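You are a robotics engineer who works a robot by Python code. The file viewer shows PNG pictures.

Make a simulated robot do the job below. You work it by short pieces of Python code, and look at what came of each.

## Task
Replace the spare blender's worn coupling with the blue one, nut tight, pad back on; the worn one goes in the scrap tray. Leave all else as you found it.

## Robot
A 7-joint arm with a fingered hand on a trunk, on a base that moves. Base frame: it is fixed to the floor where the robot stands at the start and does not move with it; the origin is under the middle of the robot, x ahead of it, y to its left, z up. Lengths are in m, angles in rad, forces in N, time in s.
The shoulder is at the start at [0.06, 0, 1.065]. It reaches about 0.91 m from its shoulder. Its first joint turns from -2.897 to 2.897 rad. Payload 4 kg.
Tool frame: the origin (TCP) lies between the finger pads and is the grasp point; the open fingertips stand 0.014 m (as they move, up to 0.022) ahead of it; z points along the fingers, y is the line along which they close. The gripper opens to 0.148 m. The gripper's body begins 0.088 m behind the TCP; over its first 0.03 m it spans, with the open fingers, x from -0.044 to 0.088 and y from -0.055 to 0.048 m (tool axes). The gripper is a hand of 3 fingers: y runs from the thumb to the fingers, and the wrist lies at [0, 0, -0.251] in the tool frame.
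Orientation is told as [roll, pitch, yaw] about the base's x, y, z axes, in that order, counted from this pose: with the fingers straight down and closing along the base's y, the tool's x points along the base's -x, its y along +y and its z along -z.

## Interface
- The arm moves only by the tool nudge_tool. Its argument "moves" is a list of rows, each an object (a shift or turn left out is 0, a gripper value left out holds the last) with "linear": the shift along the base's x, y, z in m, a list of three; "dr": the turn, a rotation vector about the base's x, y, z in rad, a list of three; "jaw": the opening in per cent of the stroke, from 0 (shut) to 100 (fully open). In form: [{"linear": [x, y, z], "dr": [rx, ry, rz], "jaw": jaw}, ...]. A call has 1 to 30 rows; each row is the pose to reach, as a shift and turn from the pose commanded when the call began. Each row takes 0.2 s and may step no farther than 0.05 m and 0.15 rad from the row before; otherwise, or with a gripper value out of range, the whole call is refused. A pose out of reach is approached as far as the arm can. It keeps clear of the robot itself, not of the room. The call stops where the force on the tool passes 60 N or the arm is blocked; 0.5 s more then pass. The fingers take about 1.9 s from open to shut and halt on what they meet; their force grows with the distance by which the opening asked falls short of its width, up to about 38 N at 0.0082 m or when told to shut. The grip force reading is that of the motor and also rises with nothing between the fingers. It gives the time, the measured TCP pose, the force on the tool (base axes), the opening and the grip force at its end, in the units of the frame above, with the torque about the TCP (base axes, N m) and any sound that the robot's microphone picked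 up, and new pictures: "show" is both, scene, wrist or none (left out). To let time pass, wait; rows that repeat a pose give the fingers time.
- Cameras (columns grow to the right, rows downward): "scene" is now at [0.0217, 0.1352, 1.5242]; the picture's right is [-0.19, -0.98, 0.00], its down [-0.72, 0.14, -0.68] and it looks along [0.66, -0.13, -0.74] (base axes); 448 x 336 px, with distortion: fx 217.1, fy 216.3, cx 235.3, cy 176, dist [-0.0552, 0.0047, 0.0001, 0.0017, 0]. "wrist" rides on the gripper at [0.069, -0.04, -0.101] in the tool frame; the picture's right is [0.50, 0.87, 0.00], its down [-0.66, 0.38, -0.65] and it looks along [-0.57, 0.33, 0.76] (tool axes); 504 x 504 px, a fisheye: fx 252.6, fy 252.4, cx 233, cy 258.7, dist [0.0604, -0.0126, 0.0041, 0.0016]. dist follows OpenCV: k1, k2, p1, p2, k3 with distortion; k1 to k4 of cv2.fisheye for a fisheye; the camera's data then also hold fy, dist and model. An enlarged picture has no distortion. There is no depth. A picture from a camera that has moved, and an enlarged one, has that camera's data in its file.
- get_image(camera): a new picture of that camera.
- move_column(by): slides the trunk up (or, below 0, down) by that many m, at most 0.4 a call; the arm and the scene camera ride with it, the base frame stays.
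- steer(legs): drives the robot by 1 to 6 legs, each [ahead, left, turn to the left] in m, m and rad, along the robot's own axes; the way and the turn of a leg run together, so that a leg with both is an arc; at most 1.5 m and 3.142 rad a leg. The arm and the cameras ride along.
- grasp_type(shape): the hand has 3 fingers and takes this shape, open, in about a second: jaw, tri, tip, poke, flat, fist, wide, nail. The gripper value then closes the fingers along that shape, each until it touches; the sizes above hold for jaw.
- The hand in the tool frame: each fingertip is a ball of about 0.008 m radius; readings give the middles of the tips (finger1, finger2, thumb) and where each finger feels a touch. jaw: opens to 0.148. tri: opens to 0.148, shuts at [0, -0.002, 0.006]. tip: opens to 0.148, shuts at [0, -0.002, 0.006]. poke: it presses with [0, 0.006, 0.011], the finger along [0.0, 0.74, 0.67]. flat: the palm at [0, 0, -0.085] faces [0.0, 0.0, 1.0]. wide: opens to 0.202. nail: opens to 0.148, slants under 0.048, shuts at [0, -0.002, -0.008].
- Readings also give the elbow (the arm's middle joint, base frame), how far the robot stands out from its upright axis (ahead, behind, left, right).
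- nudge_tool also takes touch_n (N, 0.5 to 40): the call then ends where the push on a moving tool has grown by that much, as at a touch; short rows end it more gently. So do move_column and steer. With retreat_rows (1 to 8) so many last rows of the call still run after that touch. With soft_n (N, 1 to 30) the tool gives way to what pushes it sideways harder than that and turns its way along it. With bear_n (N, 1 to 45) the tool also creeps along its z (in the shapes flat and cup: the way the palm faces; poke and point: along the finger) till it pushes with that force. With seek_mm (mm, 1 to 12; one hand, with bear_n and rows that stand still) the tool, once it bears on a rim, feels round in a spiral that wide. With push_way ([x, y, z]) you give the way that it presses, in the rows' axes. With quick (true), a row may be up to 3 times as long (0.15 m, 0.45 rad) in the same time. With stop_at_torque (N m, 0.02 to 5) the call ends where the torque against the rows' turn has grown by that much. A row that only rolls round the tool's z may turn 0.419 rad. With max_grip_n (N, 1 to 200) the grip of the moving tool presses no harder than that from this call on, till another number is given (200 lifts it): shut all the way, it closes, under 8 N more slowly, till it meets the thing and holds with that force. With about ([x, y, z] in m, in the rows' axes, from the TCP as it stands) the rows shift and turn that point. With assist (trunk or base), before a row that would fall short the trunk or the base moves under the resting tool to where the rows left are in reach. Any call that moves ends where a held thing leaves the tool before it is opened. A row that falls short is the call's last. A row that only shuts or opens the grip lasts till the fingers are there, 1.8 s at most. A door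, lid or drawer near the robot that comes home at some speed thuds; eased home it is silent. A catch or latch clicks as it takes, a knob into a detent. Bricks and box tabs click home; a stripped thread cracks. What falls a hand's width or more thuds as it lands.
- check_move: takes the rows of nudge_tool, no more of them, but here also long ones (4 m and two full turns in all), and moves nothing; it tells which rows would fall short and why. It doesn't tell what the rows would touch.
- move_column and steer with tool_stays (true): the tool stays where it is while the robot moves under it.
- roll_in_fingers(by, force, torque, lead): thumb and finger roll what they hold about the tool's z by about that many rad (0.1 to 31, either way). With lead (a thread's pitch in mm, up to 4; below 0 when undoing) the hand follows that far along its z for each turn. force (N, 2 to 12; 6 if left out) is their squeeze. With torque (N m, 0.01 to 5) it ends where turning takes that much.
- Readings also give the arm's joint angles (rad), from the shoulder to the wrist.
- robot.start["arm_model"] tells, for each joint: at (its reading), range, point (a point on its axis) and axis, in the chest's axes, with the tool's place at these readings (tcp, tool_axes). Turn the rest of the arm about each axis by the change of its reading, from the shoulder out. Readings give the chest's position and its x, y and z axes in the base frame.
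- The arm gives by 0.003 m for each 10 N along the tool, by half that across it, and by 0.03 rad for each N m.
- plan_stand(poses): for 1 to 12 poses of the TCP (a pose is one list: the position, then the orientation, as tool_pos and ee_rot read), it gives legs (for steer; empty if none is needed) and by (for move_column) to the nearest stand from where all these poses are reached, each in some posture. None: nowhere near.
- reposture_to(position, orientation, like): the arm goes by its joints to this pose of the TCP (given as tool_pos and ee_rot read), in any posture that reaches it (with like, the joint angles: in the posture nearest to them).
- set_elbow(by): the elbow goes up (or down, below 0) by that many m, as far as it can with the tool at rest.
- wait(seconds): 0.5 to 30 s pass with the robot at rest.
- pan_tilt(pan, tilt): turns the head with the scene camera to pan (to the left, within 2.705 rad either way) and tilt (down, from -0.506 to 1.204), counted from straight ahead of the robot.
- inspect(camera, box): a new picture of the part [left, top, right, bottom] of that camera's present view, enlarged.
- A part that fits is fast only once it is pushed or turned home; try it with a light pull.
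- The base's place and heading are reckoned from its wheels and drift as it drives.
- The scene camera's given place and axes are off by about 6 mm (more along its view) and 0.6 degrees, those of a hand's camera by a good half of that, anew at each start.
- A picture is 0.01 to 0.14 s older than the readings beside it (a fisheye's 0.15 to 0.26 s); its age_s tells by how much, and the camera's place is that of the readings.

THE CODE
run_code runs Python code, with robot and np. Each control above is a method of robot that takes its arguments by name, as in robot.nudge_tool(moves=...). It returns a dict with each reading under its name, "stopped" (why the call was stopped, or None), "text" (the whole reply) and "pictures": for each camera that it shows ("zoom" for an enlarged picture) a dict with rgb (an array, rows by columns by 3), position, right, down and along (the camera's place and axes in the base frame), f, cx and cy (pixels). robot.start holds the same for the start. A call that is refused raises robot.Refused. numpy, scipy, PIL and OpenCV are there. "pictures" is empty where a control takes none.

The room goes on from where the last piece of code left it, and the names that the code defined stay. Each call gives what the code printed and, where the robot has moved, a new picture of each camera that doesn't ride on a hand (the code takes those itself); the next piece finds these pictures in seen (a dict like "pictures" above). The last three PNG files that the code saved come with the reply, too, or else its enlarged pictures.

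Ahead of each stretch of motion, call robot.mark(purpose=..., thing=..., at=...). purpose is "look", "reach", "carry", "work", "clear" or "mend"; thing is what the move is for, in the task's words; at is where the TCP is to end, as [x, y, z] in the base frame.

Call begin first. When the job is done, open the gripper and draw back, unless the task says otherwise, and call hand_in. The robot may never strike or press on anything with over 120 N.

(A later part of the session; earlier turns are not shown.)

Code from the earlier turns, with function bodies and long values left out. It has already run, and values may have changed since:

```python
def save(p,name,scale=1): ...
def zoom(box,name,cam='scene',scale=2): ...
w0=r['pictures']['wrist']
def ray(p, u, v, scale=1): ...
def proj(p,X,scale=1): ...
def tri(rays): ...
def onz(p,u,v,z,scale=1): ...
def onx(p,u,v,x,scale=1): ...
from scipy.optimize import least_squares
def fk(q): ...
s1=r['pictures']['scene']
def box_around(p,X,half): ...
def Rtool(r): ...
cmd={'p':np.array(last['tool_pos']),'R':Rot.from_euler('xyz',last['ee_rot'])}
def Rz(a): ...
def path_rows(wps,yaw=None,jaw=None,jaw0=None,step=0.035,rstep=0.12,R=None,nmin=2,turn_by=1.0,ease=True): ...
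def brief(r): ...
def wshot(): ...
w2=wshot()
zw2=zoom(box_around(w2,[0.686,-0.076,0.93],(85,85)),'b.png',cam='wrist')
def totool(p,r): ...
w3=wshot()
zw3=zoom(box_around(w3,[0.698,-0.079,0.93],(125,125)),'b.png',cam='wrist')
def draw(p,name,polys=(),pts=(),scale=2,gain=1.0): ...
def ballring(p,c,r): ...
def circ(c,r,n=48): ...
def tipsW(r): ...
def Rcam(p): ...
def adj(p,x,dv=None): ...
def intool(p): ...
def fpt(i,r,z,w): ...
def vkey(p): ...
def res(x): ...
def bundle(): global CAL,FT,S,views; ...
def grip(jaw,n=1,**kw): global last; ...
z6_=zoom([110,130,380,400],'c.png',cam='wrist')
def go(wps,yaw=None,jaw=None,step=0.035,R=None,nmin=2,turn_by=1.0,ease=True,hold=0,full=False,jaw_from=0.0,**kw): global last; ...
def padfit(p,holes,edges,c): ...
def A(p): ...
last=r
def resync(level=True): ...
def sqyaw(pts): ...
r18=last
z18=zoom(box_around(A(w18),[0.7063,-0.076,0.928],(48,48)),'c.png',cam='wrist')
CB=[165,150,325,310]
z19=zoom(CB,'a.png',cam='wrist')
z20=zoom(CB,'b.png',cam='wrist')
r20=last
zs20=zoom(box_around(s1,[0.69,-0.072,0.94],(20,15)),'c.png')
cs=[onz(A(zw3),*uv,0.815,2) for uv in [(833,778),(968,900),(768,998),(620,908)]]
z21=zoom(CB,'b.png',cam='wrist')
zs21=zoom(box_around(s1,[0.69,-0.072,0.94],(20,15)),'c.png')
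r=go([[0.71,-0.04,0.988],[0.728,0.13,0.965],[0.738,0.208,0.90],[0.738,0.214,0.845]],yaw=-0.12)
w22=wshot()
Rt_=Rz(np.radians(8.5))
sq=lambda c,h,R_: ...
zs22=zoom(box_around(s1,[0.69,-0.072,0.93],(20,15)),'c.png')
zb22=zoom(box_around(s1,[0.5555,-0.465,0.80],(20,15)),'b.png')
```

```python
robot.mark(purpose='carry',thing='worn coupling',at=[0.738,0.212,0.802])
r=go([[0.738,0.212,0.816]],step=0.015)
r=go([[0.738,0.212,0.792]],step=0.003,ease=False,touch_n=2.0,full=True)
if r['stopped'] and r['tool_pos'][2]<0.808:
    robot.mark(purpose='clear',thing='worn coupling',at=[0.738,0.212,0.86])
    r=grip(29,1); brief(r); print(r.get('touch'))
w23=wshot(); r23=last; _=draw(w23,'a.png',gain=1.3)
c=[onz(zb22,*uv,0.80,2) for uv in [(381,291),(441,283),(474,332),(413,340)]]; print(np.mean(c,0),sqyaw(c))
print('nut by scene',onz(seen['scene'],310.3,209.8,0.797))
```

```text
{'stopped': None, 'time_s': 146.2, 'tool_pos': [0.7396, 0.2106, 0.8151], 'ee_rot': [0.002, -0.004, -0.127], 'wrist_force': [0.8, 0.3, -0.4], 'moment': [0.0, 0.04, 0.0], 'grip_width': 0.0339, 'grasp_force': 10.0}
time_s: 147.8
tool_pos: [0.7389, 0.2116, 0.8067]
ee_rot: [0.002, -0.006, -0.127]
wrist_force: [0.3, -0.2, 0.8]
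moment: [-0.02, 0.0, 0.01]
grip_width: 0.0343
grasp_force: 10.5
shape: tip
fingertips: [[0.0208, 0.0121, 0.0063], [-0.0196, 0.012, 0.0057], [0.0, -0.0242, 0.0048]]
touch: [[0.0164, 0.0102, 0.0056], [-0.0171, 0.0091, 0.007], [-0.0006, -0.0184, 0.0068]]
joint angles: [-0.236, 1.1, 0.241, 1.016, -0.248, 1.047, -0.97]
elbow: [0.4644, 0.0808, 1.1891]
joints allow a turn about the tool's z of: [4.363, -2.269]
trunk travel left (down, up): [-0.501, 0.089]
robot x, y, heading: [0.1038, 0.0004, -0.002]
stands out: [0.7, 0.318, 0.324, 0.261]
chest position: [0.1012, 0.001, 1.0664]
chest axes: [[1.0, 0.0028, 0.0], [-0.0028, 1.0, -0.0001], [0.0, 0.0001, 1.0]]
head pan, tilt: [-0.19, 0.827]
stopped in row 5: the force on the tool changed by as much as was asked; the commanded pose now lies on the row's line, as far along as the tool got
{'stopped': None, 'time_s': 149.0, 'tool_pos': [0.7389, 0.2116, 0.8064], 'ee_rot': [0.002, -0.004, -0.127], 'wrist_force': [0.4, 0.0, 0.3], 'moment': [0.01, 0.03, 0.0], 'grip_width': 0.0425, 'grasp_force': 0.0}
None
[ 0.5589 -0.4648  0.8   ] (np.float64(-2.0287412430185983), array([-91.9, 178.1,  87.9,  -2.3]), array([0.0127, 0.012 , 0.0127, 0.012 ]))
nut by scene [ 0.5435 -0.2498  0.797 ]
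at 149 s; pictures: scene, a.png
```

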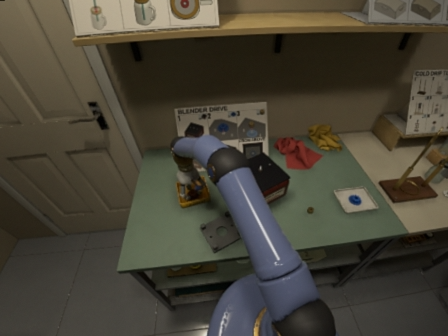

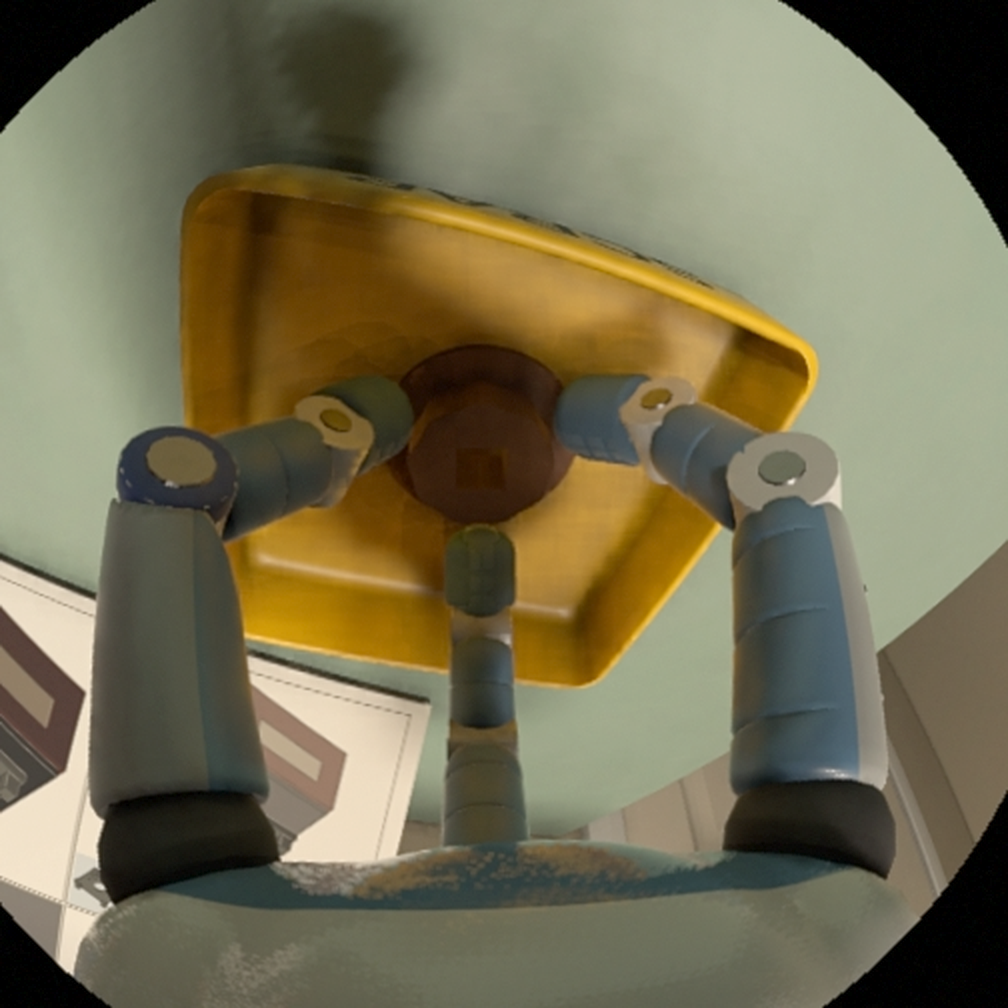

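```python
cb=np.mean(c,0)
L=[onz(zb22,*uv,0.80,2)-cb for uv in [(407,239),(472,262),(521,312),(519,362),(472,391),(408,377),(349,340),(323,284),(355,245)]]
ang=np.array([np.arctan2(v[1],v[0]) for v in L]); print(np.round(np.degrees(ang),1),np.round([np.linalg.norm(v) for v in L],4)); ph=np.degrees(np.angle(np.mean(np.exp(9j*ang))))/9; print(ph)
rows,_,_=path_rows([[0.738,0.212,0.86],[0.70,0.18,0.95],[0.60,-0.05,0.99],[0.57,-0.33,0.94],[0.573,-0.465,0.875],[0.574,-0.477,0.84]],yaw=-0.57,step=0.046)
print(len(rows),robot.check_move(moves=rows)['text'])
```

```text
[ -19.7  -58.8 -101.2 -143.5  173.3  137.5  100.4   58.8   15.6] [0.018  0.0181 0.0183 0.0179 0.019  0.0185 0.0191 0.0191 0.0181]
18.071425189865053
27 every row is in reach
fingertips at the last pose, as now bent (base frame): [[0.562, -0.451, 0.834], [0.604, -0.478, 0.834], [0.559, -0.502, 0.834]]
at 149 s; pictures: scene
```

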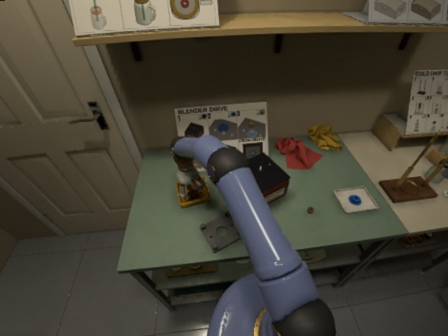

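```python
robot.mark(purpose='reach',thing='blue coupling',at=[0.574,-0.477,0.804])
rows,p,Rt=path_rows([[0.738,0.212,0.86],[0.70,0.18,0.95],[0.60,-0.05,0.99],[0.57,-0.33,0.94],[0.573,-0.465,0.875],[0.574,-0.477,0.84]],yaw=-0.562,step=0.046)
n=len(rows); rv=np.array(rows[-1]['dr']); k0=next(i for i,x in enumerate(rows) if x['linear'][2]>0.04)
for i,x in enumerate(rows):
    u=np.clip((i-k0)/(n-3-k0),0,1); x['dr']=[float(a) for a in rv*u]
    if i>k0+1: x['jaw']=35.0
r=robot.nudge_tool(moves=rows); last=r; cmd['p']=p; cmd['R']=Rt; print(r['text'])
w24=wshot(); r24=last; _=draw(w24,'a.png',gain=1.2)
z24=zoom(box_around(A(w24),[0.574,-0.477,0.797],(55,55)),'b.png',cam='wrist'); _=draw(A(z24),'b.png',[],[[0.574,-0.477,0.80]],gain=1.4)
zs24=zoom([165,168,225,213],'c.png')
```

```text
time_s: 154.8
tool_pos: [0.5756, -0.4774, 0.8396]
ee_rot: [0.004, -0.004, -0.563]
wrist_force: [-0.4, -0.5, 0.6]
moment: [-0.02, -0.01, 0.02]
grip_width: 0.0518
grasp_force: 0.0
shape: tip
fingertips: [[0.0291, 0.0166, 0.0054], [-0.0291, 0.017, 0.0064], [0.0008, -0.0344, 0.0061]]
joint angles: [0.873, 1.115, 0.021, 0.85, -0.016, 1.175, -1.861]
elbow: [0.3688, -0.2433, 1.1829]
joints allow a turn about the tool's z of: [5.236, -1.222]
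trunk travel left (down, up): [-0.501, 0.089]
robot x, y, heading: [0.1038, 0.0004, -0.002]
stands out: [0.542, 0.318, 0.324, 0.547]
chest position: [0.1012, 0.0008, 1.0664]
chest axes: [[1.0, 0.0028, -0.0001], [-0.0028, 1.0, 0.0001], [0.0001, -0.0001, 1.0]]
head pan, tilt: [-0.19, 0.827]
at 155 s; pictures: scene, a.png, b.png, c.png
```

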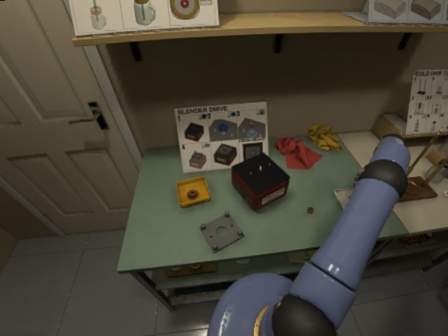

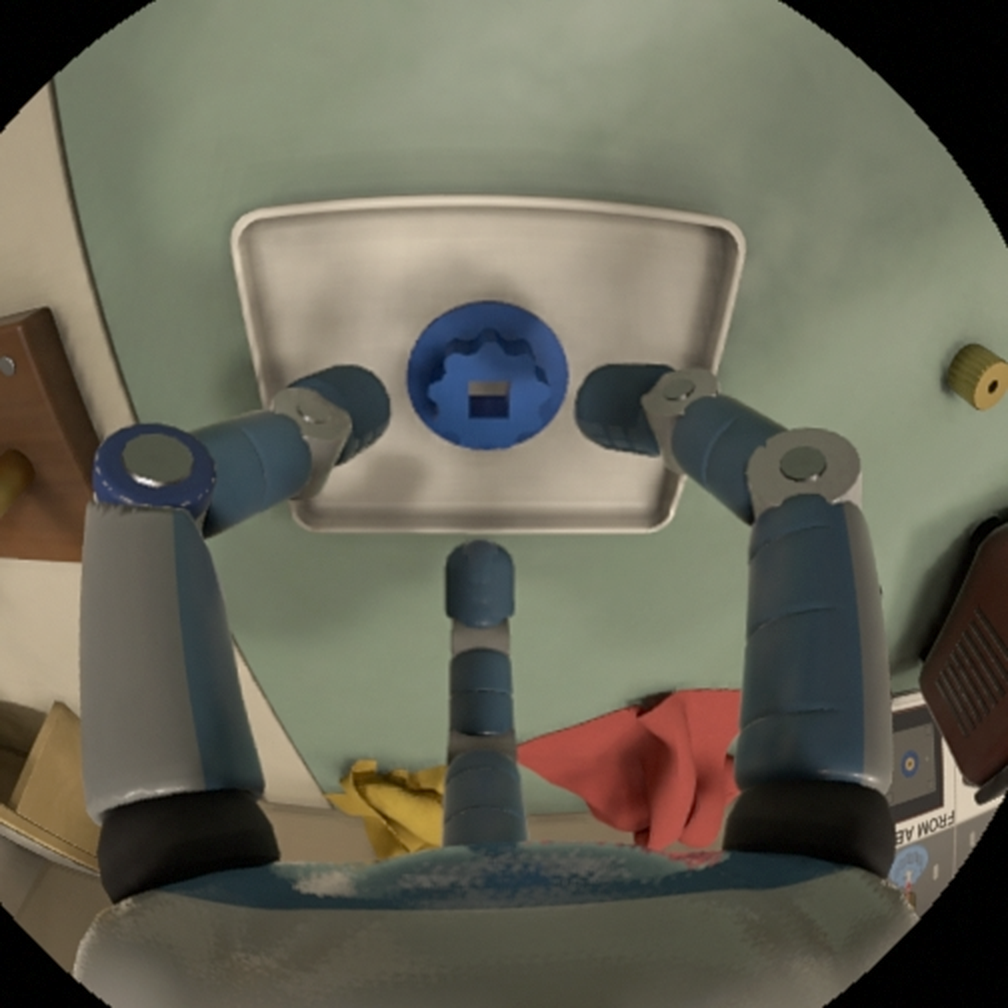

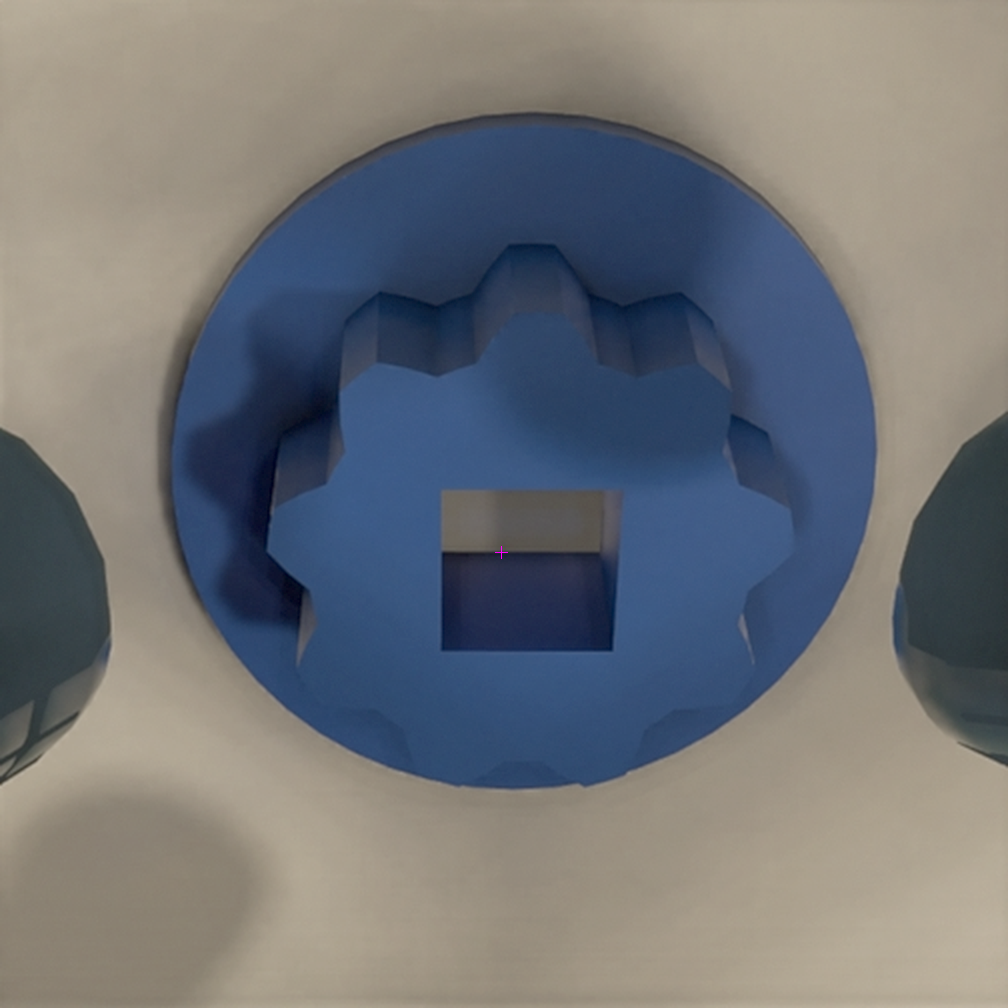

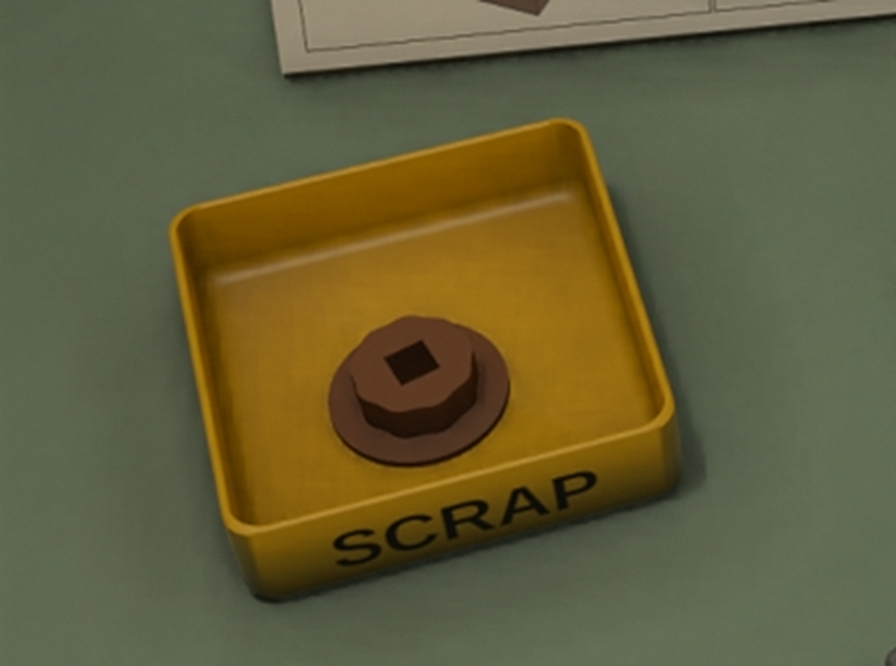

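```python
def sqfit(p,uvs,side=0.0125):
    q=A(intool(p)); M0=np.array([[1,-1,0],[1,1,0],[-1,1,0],[-1,-1,0]])*side/2
    def rs(x): return (proj(q,x[:3]+Rz(x[3]).apply(M0),2)-np.array(uvs)).ravel()
    s=least_squares(rs,[0,0,0.02,-0.52],x_scale=1e-3); return s.x,np.round(s.fun,1)
print('worn hover',sqfit(z18,[(417,493),(624,491),(616,673),(422,675)]),r18['tool_pos'])
print('worn pregrip',sqfit(z19,[(392,474),(544,474),(538,597),(396,597)]))
print('worn held',sqfit(z21,[(395,488),(547,490),(540,612),(397,611)]))
print('blue hover',sqfit(z24,[(441,490),(624,489),(613,651),(442,651)]))
def flange(p,uvs,r=0.0265):
    q=A(intool(p))
    def rs(x): return [ (np.linalg.norm((onz(q,*uv,x[2],2)-x)[:2])-r)*1e3 for uv in uvs]
    s=least_squares(rs,[0,0,0.05],x_scale=1e-3); return s.x,np.round(s.fun,2)
print('worn flange',flange(z18,[(116,460),(917,450),(520,80),(515,831)]))
print('blue flange',flange(z24,[(173,470),(876,455),(530,124),(530,788)]))
```

```text
worn hover (array([-0.0005,  0.002 ,  0.0386, -0.5365]), array([ 0.6,  0.6, -0.1, -0.1,  0.5, -0.5, -1.1, -0. ])) [0.707, -0.0763, 0.9693]
worn pregrip (array([ 0.0013, -0.0013,  0.003 , -0.53  ]), array([ 0.2,  0.9,  0.6, -0.2, -0. , -0.8, -0.8,  0.1]))
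worn held (array([ 0.0008, -0.0008,  0.0018, -0.5196]), array([ 0. ,  1.2,  1. , -0.5, -0.4, -0.8, -0.6, -0. ]))
blue hover (array([ 0.0029,  0.0018,  0.0372, -0.5256]), array([ 0.6, -0.3, -0.6,  0.2,  0.6, -0.2, -0.6,  0.3]))
worn flange (array([-0.0007,  0.0022,  0.0517]), array([-0.07, -0.07,  0.08,  0.06]))
blue flange (array([0.0025, 0.0021, 0.051 ]), array([-0.03, -0.03,  0.04,  0.03]))
at 155 s; pictures: none, as the robot has not moved
```

```python
robot.mark(purpose='reach',thing='blue coupling',at=[0.5722,-0.4742,0.8045])
r=go([[0.5722,-0.4742,0.813]],step=0.012,yaw=-0.561)
r=go([[0.5722,-0.4742,0.8045]],step=0.003,ease=False,touch_n=2.0)
z25=zoom(CB,'a.png',cam='wrist'); _=draw(z25,'a.png',gain=1.5); r25=last
r=grip(0,2,max_grip_n=10); print(r['text'])
z26=zoom(CB,'b.png',cam='wrist'); _=draw(z26,'b.png',gain=1.5); r26=last
```

```text
{'stopped': None, 'time_s': 155.9, 'tool_pos': [0.5725, -0.4742, 0.8137], 'ee_rot': [0.002, -0.004, -0.563], 'wrist_force': [-0.3, 0.5, 0.3], 'moment': [-0.01, 0.0, 0.02], 'grip_width': 0.0518, 'grasp_force': 0.1}
{'stopped': None, 'time_s': 157.0, 'tool_pos': [0.5733, -0.4741, 0.8049], 'ee_rot': [0.002, -0.005, -0.563], 'wrist_force': [-0.1, 0.8, 0.9], 'moment': [0.0, -0.01, 0.0], 'grip_width': 0.0518, 'grasp_force': 0.0}
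time_s: 158.4
tool_pos: [0.5733, -0.474, 0.8048]
ee_rot: [0.002, -0.005, -0.563]
wrist_force: [0.5, 0.0, -0.5]
mean force: [0.24, 0.03, 0.04]
moment: [0.0, 0.02, 0.0]
grip_width: 0.0318
grasp_force: 9.8
shape: tip
fingertips: [[0.0214, 0.0115, 0.0061], [-0.0227, 0.0124, 0.0061], [-0.0004, -0.0241, 0.0057]]
touch: [[0.0165, 0.0084, 0.006], [-0.0161, 0.0103, 0.0063], [0.0003, -0.0181, 0.0065]]
joint angles: [0.871, 1.154, 0.023, 0.89, -0.019, 1.096, -1.859]
elbow: [0.371, -0.2435, 1.1674]
joints allow a turn about the tool's z of: [5.236, -1.396]
trunk travel left (down, up): [-0.501, 0.089]
robot x, y, heading: [0.1038, 0.0004, -0.002]
stands out: [0.535, 0.318, 0.324, 0.537]
chest position: [0.1013, 0.0008, 1.0664]
chest axes: [[1.0, 0.0028, -0.0001], [-0.0028, 1.0, 0.0001], [0.0001, -0.0001, 1.0]]
head pan, tilt: [-0.19, 0.827]
at 158 s; pictures: scene, a.png, b.png
```

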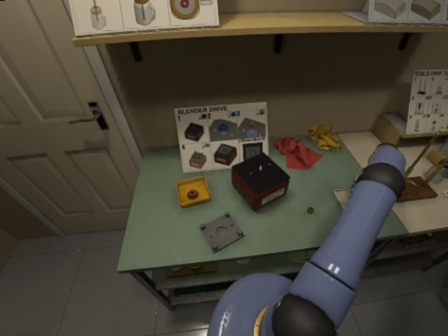

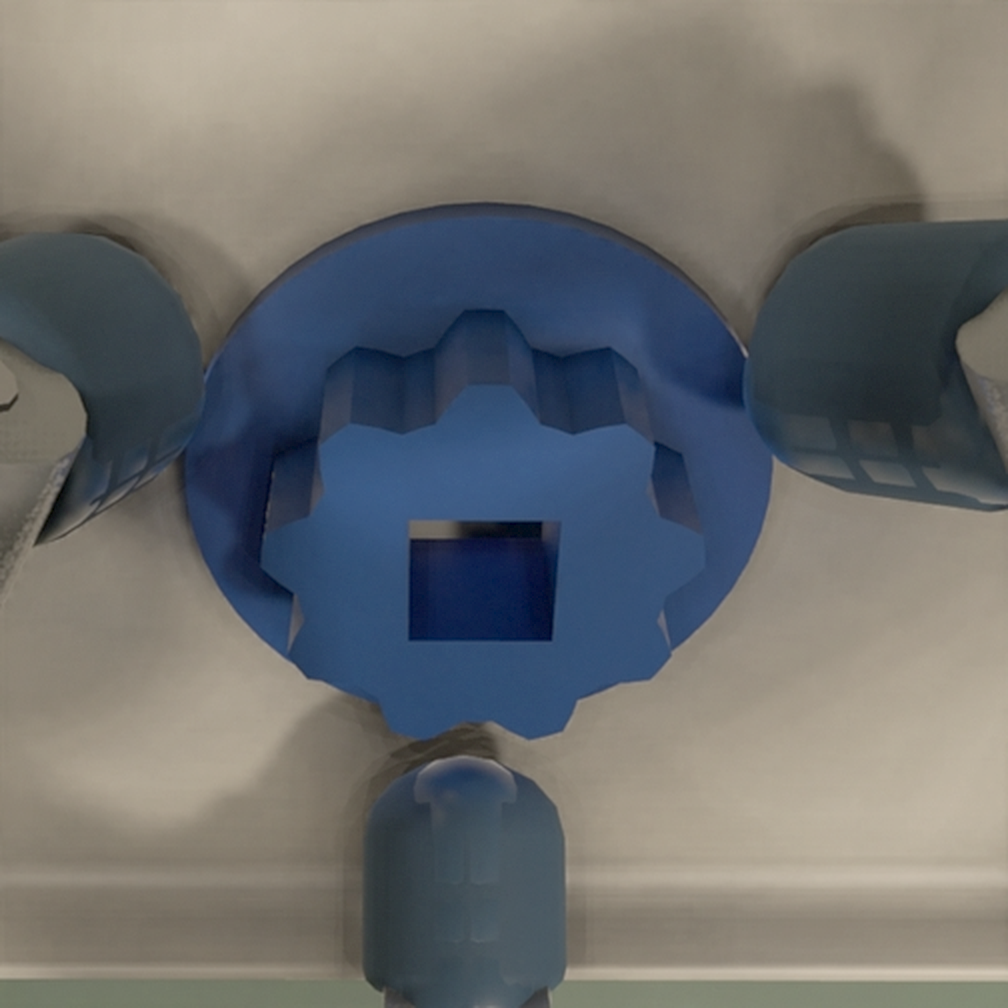

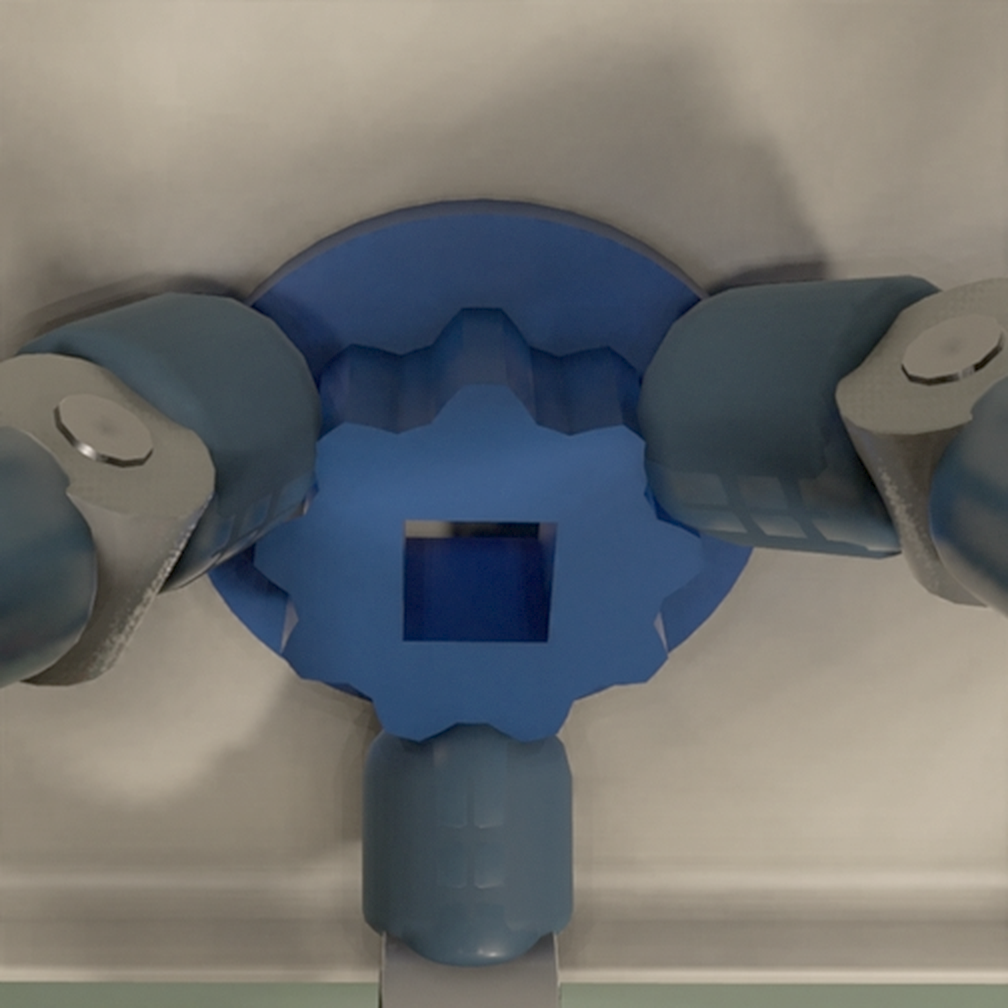

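```python
print('blue held',sqfit(z26,[(404,520),(557,522),(548,642),(402,640)]))
robot.mark(purpose='carry',thing='blue coupling',at=[0.7063,-0.0756,0.932])
rows,p,Rt=path_rows([[0.5722,-0.4742,0.84],[0.59,-0.40,0.925],[0.66,-0.20,0.992],[0.7063,-0.085,0.985],[0.7063,-0.0756,0.9725]],yaw=-0.157,step=0.04)
n=len(rows); rv=np.array(rows[-1]['dr']); k0=next(i for i,x in enumerate(rows) if x['linear'][2]>0.015)
for i,x in enumerate(rows): x['dr']=[float(a) for a in rv*np.clip((i-k0)/(n-3-k0),0,1)]
r=robot.nudge_tool(moves=rows); last=r; cmd['p']=p; cmd['R']=Rt; print(r['text'])
z27=zoom(CB,'b.png',cam='wrist'); _=draw(z27,'b.png',gain=1.6); r27=last
zs27=zoom(box_around(s1,[0.69,-0.072,0.94],(20,15)),'c.png'); _=draw(zs27,'c.png',gain=1.6)
```

```text
blue held (array([-0.0001,  0.0005, -0.0005, -0.5083]), array([-0.4, -0.1,  0.6, -0.3, -1.1,  0. ,  0.8,  0.5]))
time_s: 162.5
tool_pos: [0.7074, -0.0761, 0.9717]
ee_rot: [0.003, -0.005, -0.158]
wrist_force: [0.3, -0.4, -0.6]
moment: [0.0, 0.0, -0.04]
grip_width: 0.0325
grasp_force: 10.3
shape: tip
fingertips: [[0.0214, 0.0115, 0.0061], [-0.0208, 0.0141, 0.0063], [-0.0004, -0.0229, 0.0061]]
touch: [[0.0168, 0.0102, 0.0056], [-0.0169, 0.0098, 0.0067], [-0.0002, -0.0179, 0.0056]]
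joint angles: [0.257, 0.667, 0.187, 1.293, -0.122, 1.187, -1.473]
elbow: [0.3912, -0.0548, 1.3084]
joints allow a turn about the tool's z of: [5.061, -1.92]
trunk travel left (down, up): [-0.501, 0.089]
robot x, y, heading: [0.1038, 0.0004, -0.002]
stands out: [0.669, 0.318, 0.324, 0.261]
chest position: [0.1013, 0.0009, 1.0664]
chest axes: [[1.0, 0.0028, -0.0001], [-0.0028, 1.0, 0.0], [0.0001, 0.0, 1.0]]
head pan, tilt: [-0.19, 0.827]
at 162 s; pictures: scene, b.png, c.png
```

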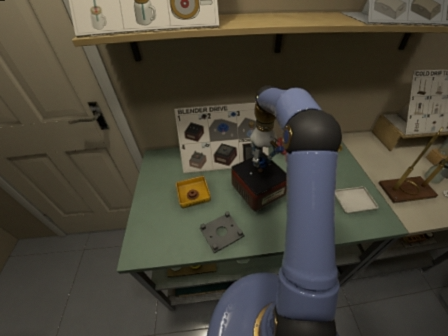

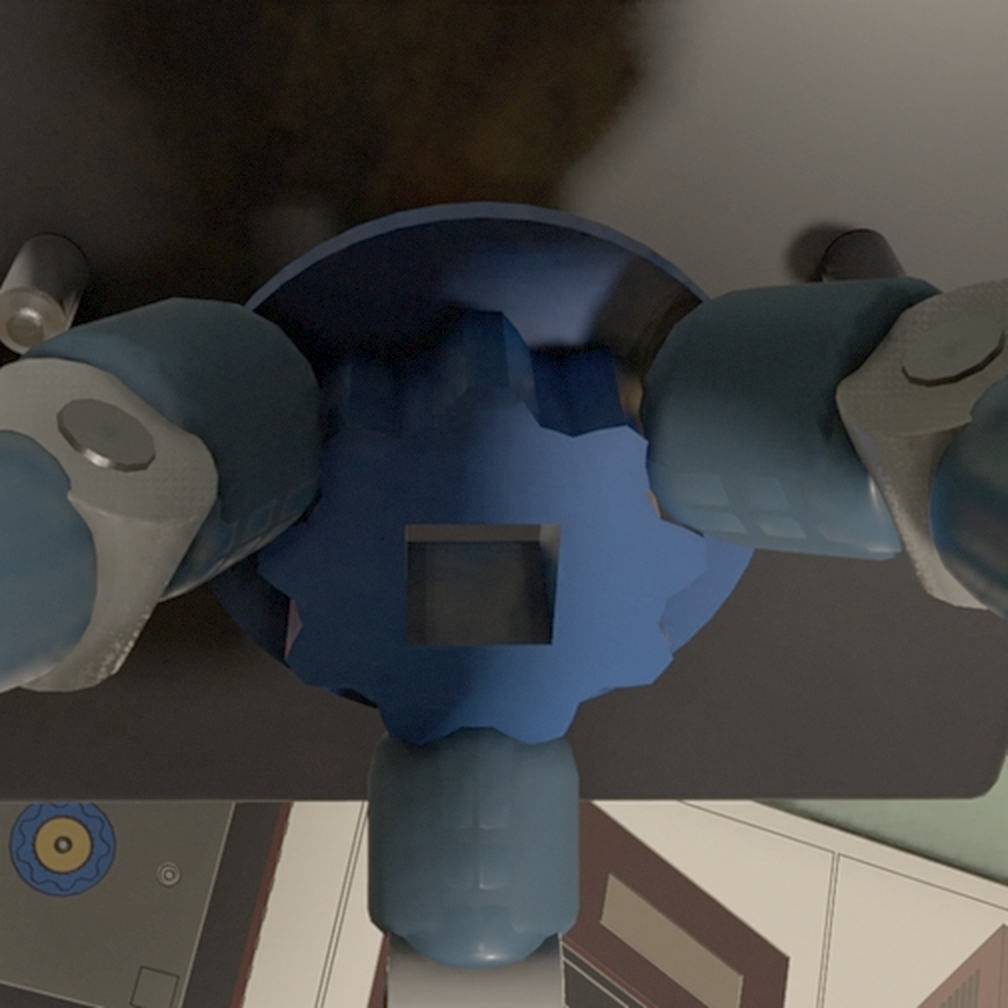

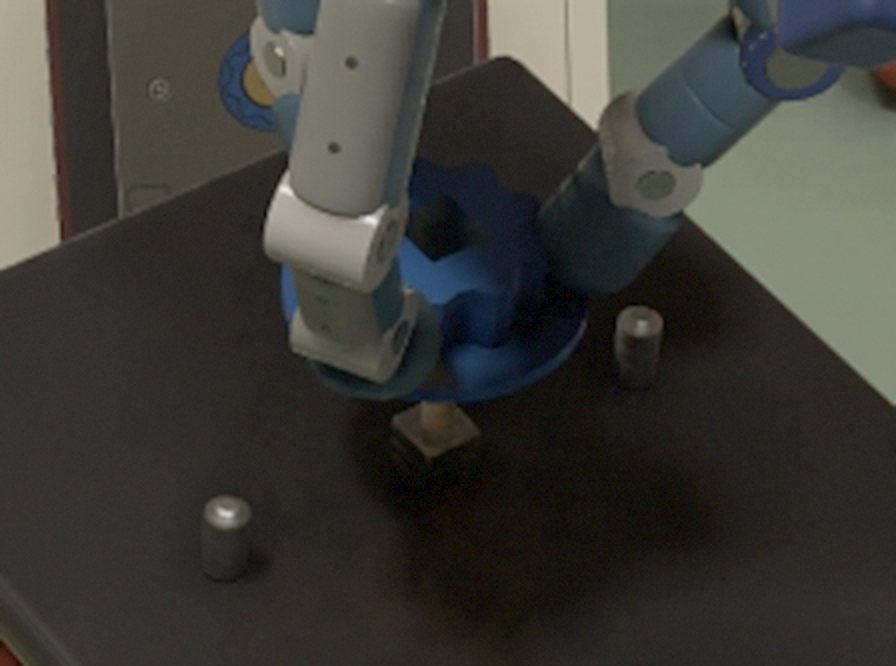

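```python
print('blue held',sqfit(z27,[(405,523),(560,525),(552,645),(408,645)]))
robot.mark(purpose='carry',thing='blue coupling',at=[0.7046,-0.0776,0.931])
r=go([[0.7046,-0.0776,0.963],[0.7046,-0.0776,0.9455]],step=0.004,ease=False,touch_n=2.5,yaw=-0.159)
z28=zoom(CB,'a.png',cam='wrist'); _=draw(z28,'a.png',gain=1.6); r28=last
SB=[215,212,267,264]
z28b=zoom(SB,'b.png',cam='wrist'); _=draw(z28b,'b.png',gain=2.0)
zs28=zoom(box_around(s1,[0.69,-0.072,0.94],(20,15)),'c.png'); _=draw(zs28,'c.png',gain=1.8)
```

```text
blue held (array([ 0.0001,  0.0007, -0.0011, -0.5244]), array([ 0.7,  1.3,  0.4, -1. , -0.2, -0.3, -0.9,  0. ]))
{'stopped': None, 'time_s': 164.3, 'tool_pos': [0.7042, -0.077, 0.9444], 'ee_rot': [0.003, -0.005, -0.158], 'wrist_force': [-0.1, -1.1, 0.3], 'moment': [-0.02, 0.01, 0.0], 'grip_width': 0.0325, 'grasp_force': 9.8}
at 164 s; pictures: scene, a.png, b.png, c.png
```

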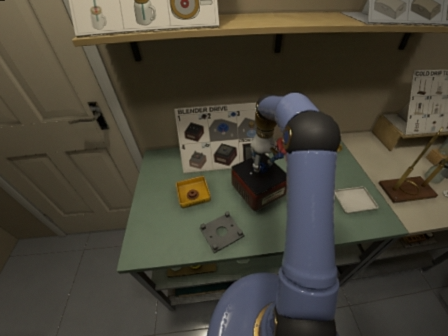

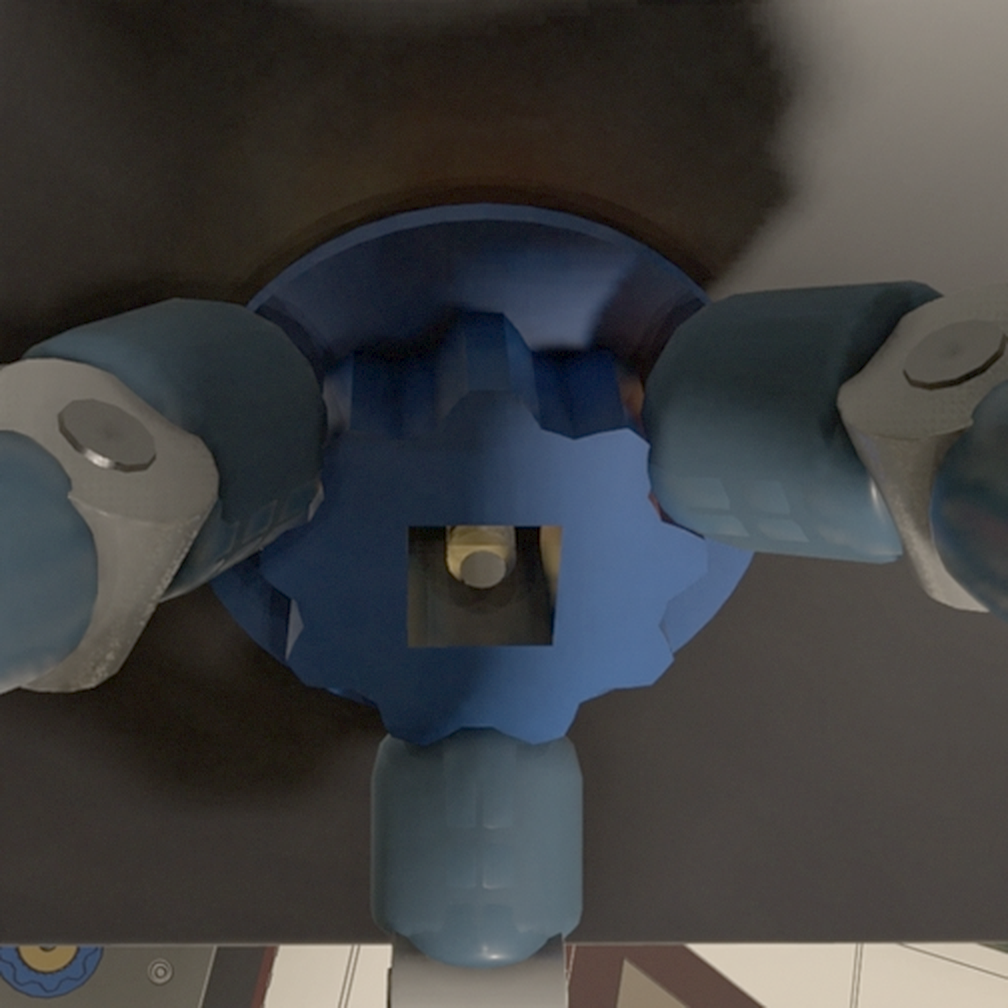

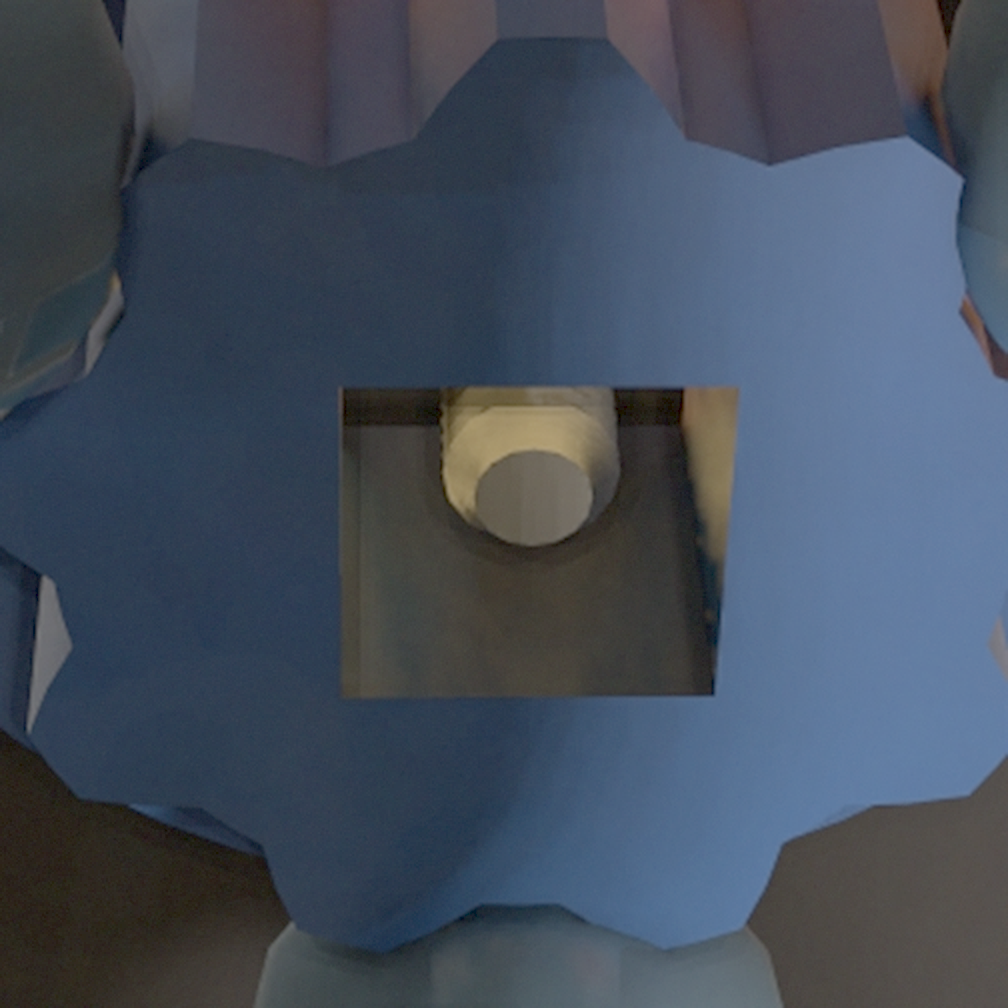

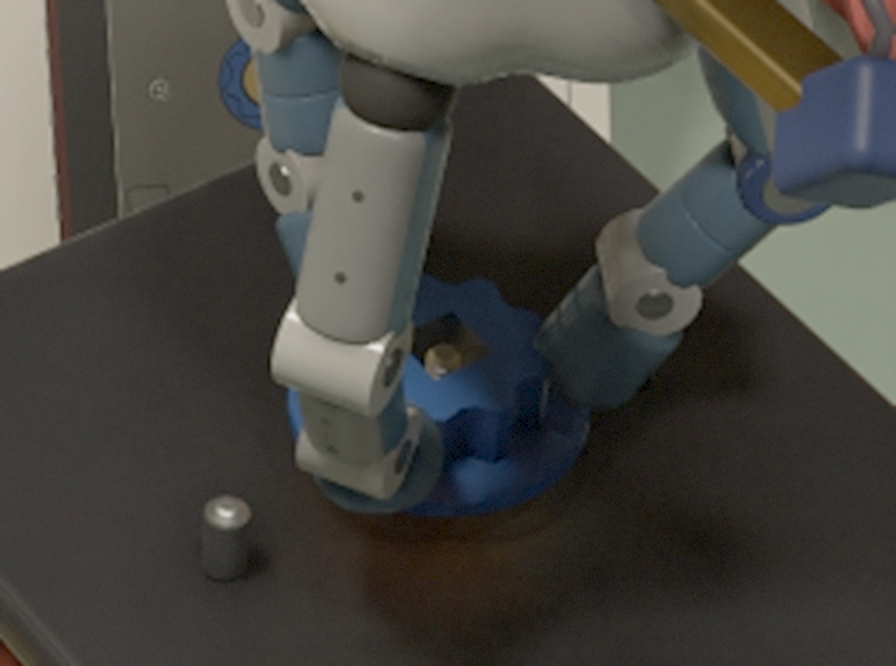

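```python
robot.mark(purpose='work',thing='blue coupling',at=[0.7046,-0.0776,0.930])
r=go([[0.7046,-0.0776,0.925]],step=0.0025,ease=False,touch_n=4,full=True)
z29=zoom(CB,'a.png',cam='wrist'); _=draw(z29,'a.png',gain=1.6); r29=last
zs29=zoom(box_around(s1,[0.69,-0.072,0.94],(20,15)),'c.png'); _=draw(zs29,'c.png',gain=1.8)
```

```text
time_s: 166.8
tool_pos: [0.7066, -0.0769, 0.9284]
ee_rot: [0.003, -0.005, -0.158]
wrist_force: [-0.6, 0.0, 0.4]
moment: [0.0, 0.0, 0.03]
grip_width: 0.0326
grasp_force: 9.4
shape: tip
fingertips: [[0.0198, 0.0118, 0.0062], [-0.0208, 0.0141, 0.0063], [-0.0004, -0.0229, 0.0061]]
touch: [[0.0161, 0.01, 0.0059], [-0.0172, 0.0097, 0.0054], [-0.0002, -0.0184, 0.0057]]
joint angles: [0.262, 0.707, 0.183, 1.36, -0.131, 1.08, -1.47]
elbow: [0.3994, -0.055, 1.3001]
joints allow a turn about the tool's z of: [5.061, -1.92]
trunk travel left (down, up): [-0.501, 0.089]
robot x, y, heading: [0.1038, 0.0004, -0.002]
stands out: [0.667, 0.318, 0.324, 0.261]
chest position: [0.1012, 0.0009, 1.0664]
chest axes: [[1.0, 0.0028, 0.0], [-0.0028, 1.0, 0.0], [0.0, 0.0, 1.0]]
head pan, tilt: [-0.19, 0.827]
stopped in row 9: the force on the tool changed by as much as was asked; the commanded pose now lies on the row's line, as far along as the tool got
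at 167 s; pictures: scene, a.png, c.png
```

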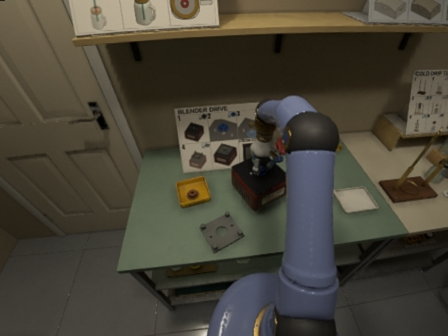

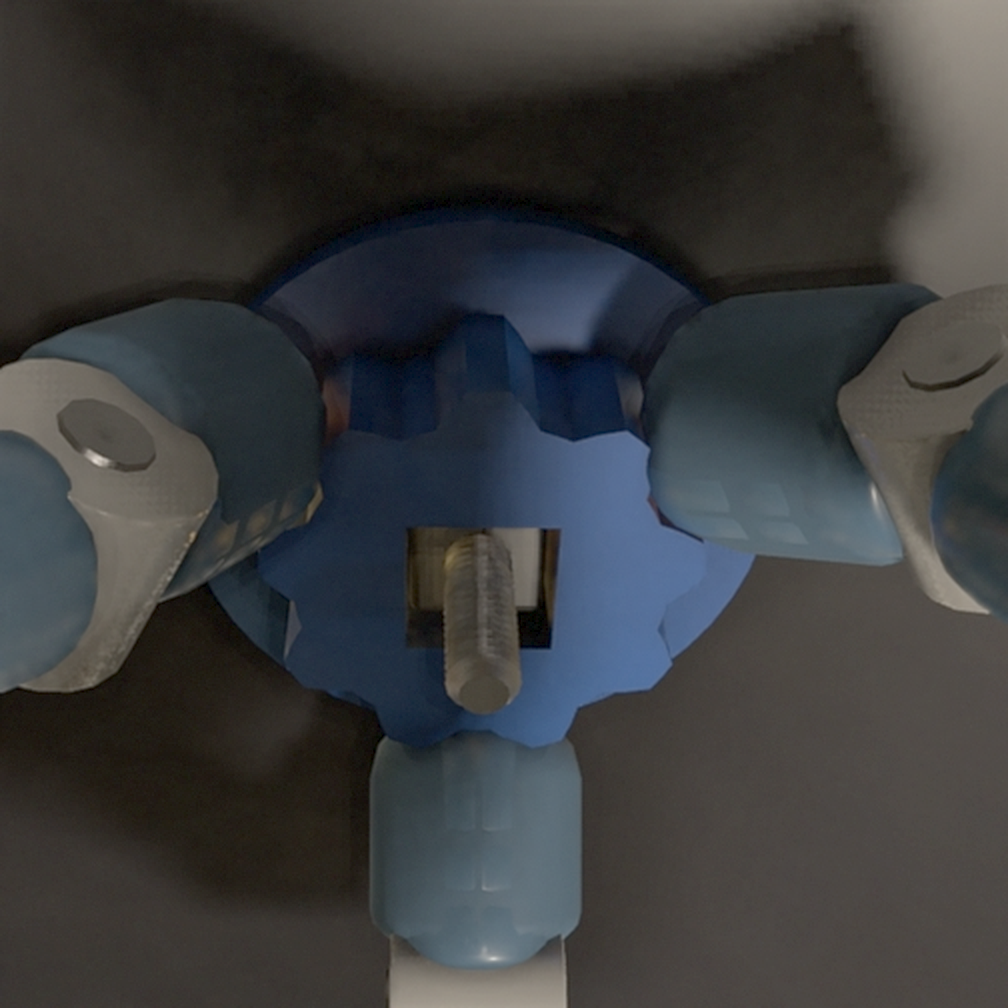

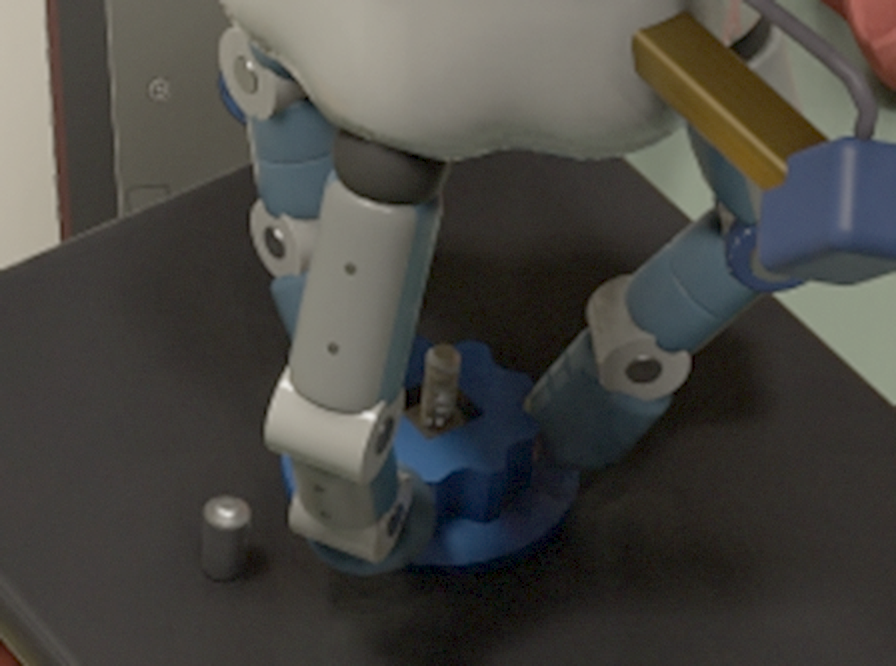

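```python
BLUESEAT={'cmd':cmd['p'].copy(),'r':r29}
robot.mark(purpose='clear',thing='blue coupling',at=[0.7046,-0.0776,0.965])
r=grip(31,1); brief(r)
z30=zoom(CB,'a.png',cam='wrist'); _=draw(z30,'a.png',gain=1.6); r30=last
robot.mark(purpose='reach',thing='nut',at=[0.5602,-0.2602,0.798])
r=go([[0.7046,-0.0776,0.962],[0.67,-0.125,0.985],[0.585,-0.23,0.945],[0.5602,-0.2602,0.87],[0.5602,-0.2602,0.828]],yaw=-0.296)
z31=zoom([185,150,295,260],'b.png',cam='wrist'); _=draw(z31,'b.png',gain=1.6); r31=last
zs31=zoom(box_around(s1,[0.69,-0.072,0.93],(20,15)),'c.png'); _=draw(zs31,'c.png',gain=1.6)
```

```text
{'stopped': None, 'time_s': 168.0, 'tool_pos': [0.7066, -0.077, 0.9281], 'ee_rot': [0.003, -0.005, -0.158], 'wrist_force': [0.3, 1.0, -0.5], 'moment': [0.0, -0.03, 0.0], 'grip_width': 0.0449, 'grasp_force': 0.1}
{'stopped': None, 'time_s': 171.4, 'tool_pos': [0.5607, -0.2617, 0.8278], 'ee_rot': [-0.003, -0.004, -0.297], 'wrist_force': [0.9, 0.4, -0.3], 'moment': [0.0, 0.08, 0.0], 'grip_width': 0.0456, 'grasp_force': 0.1}
at 171 s; pictures: scene, a.png, b.png, c.png
```

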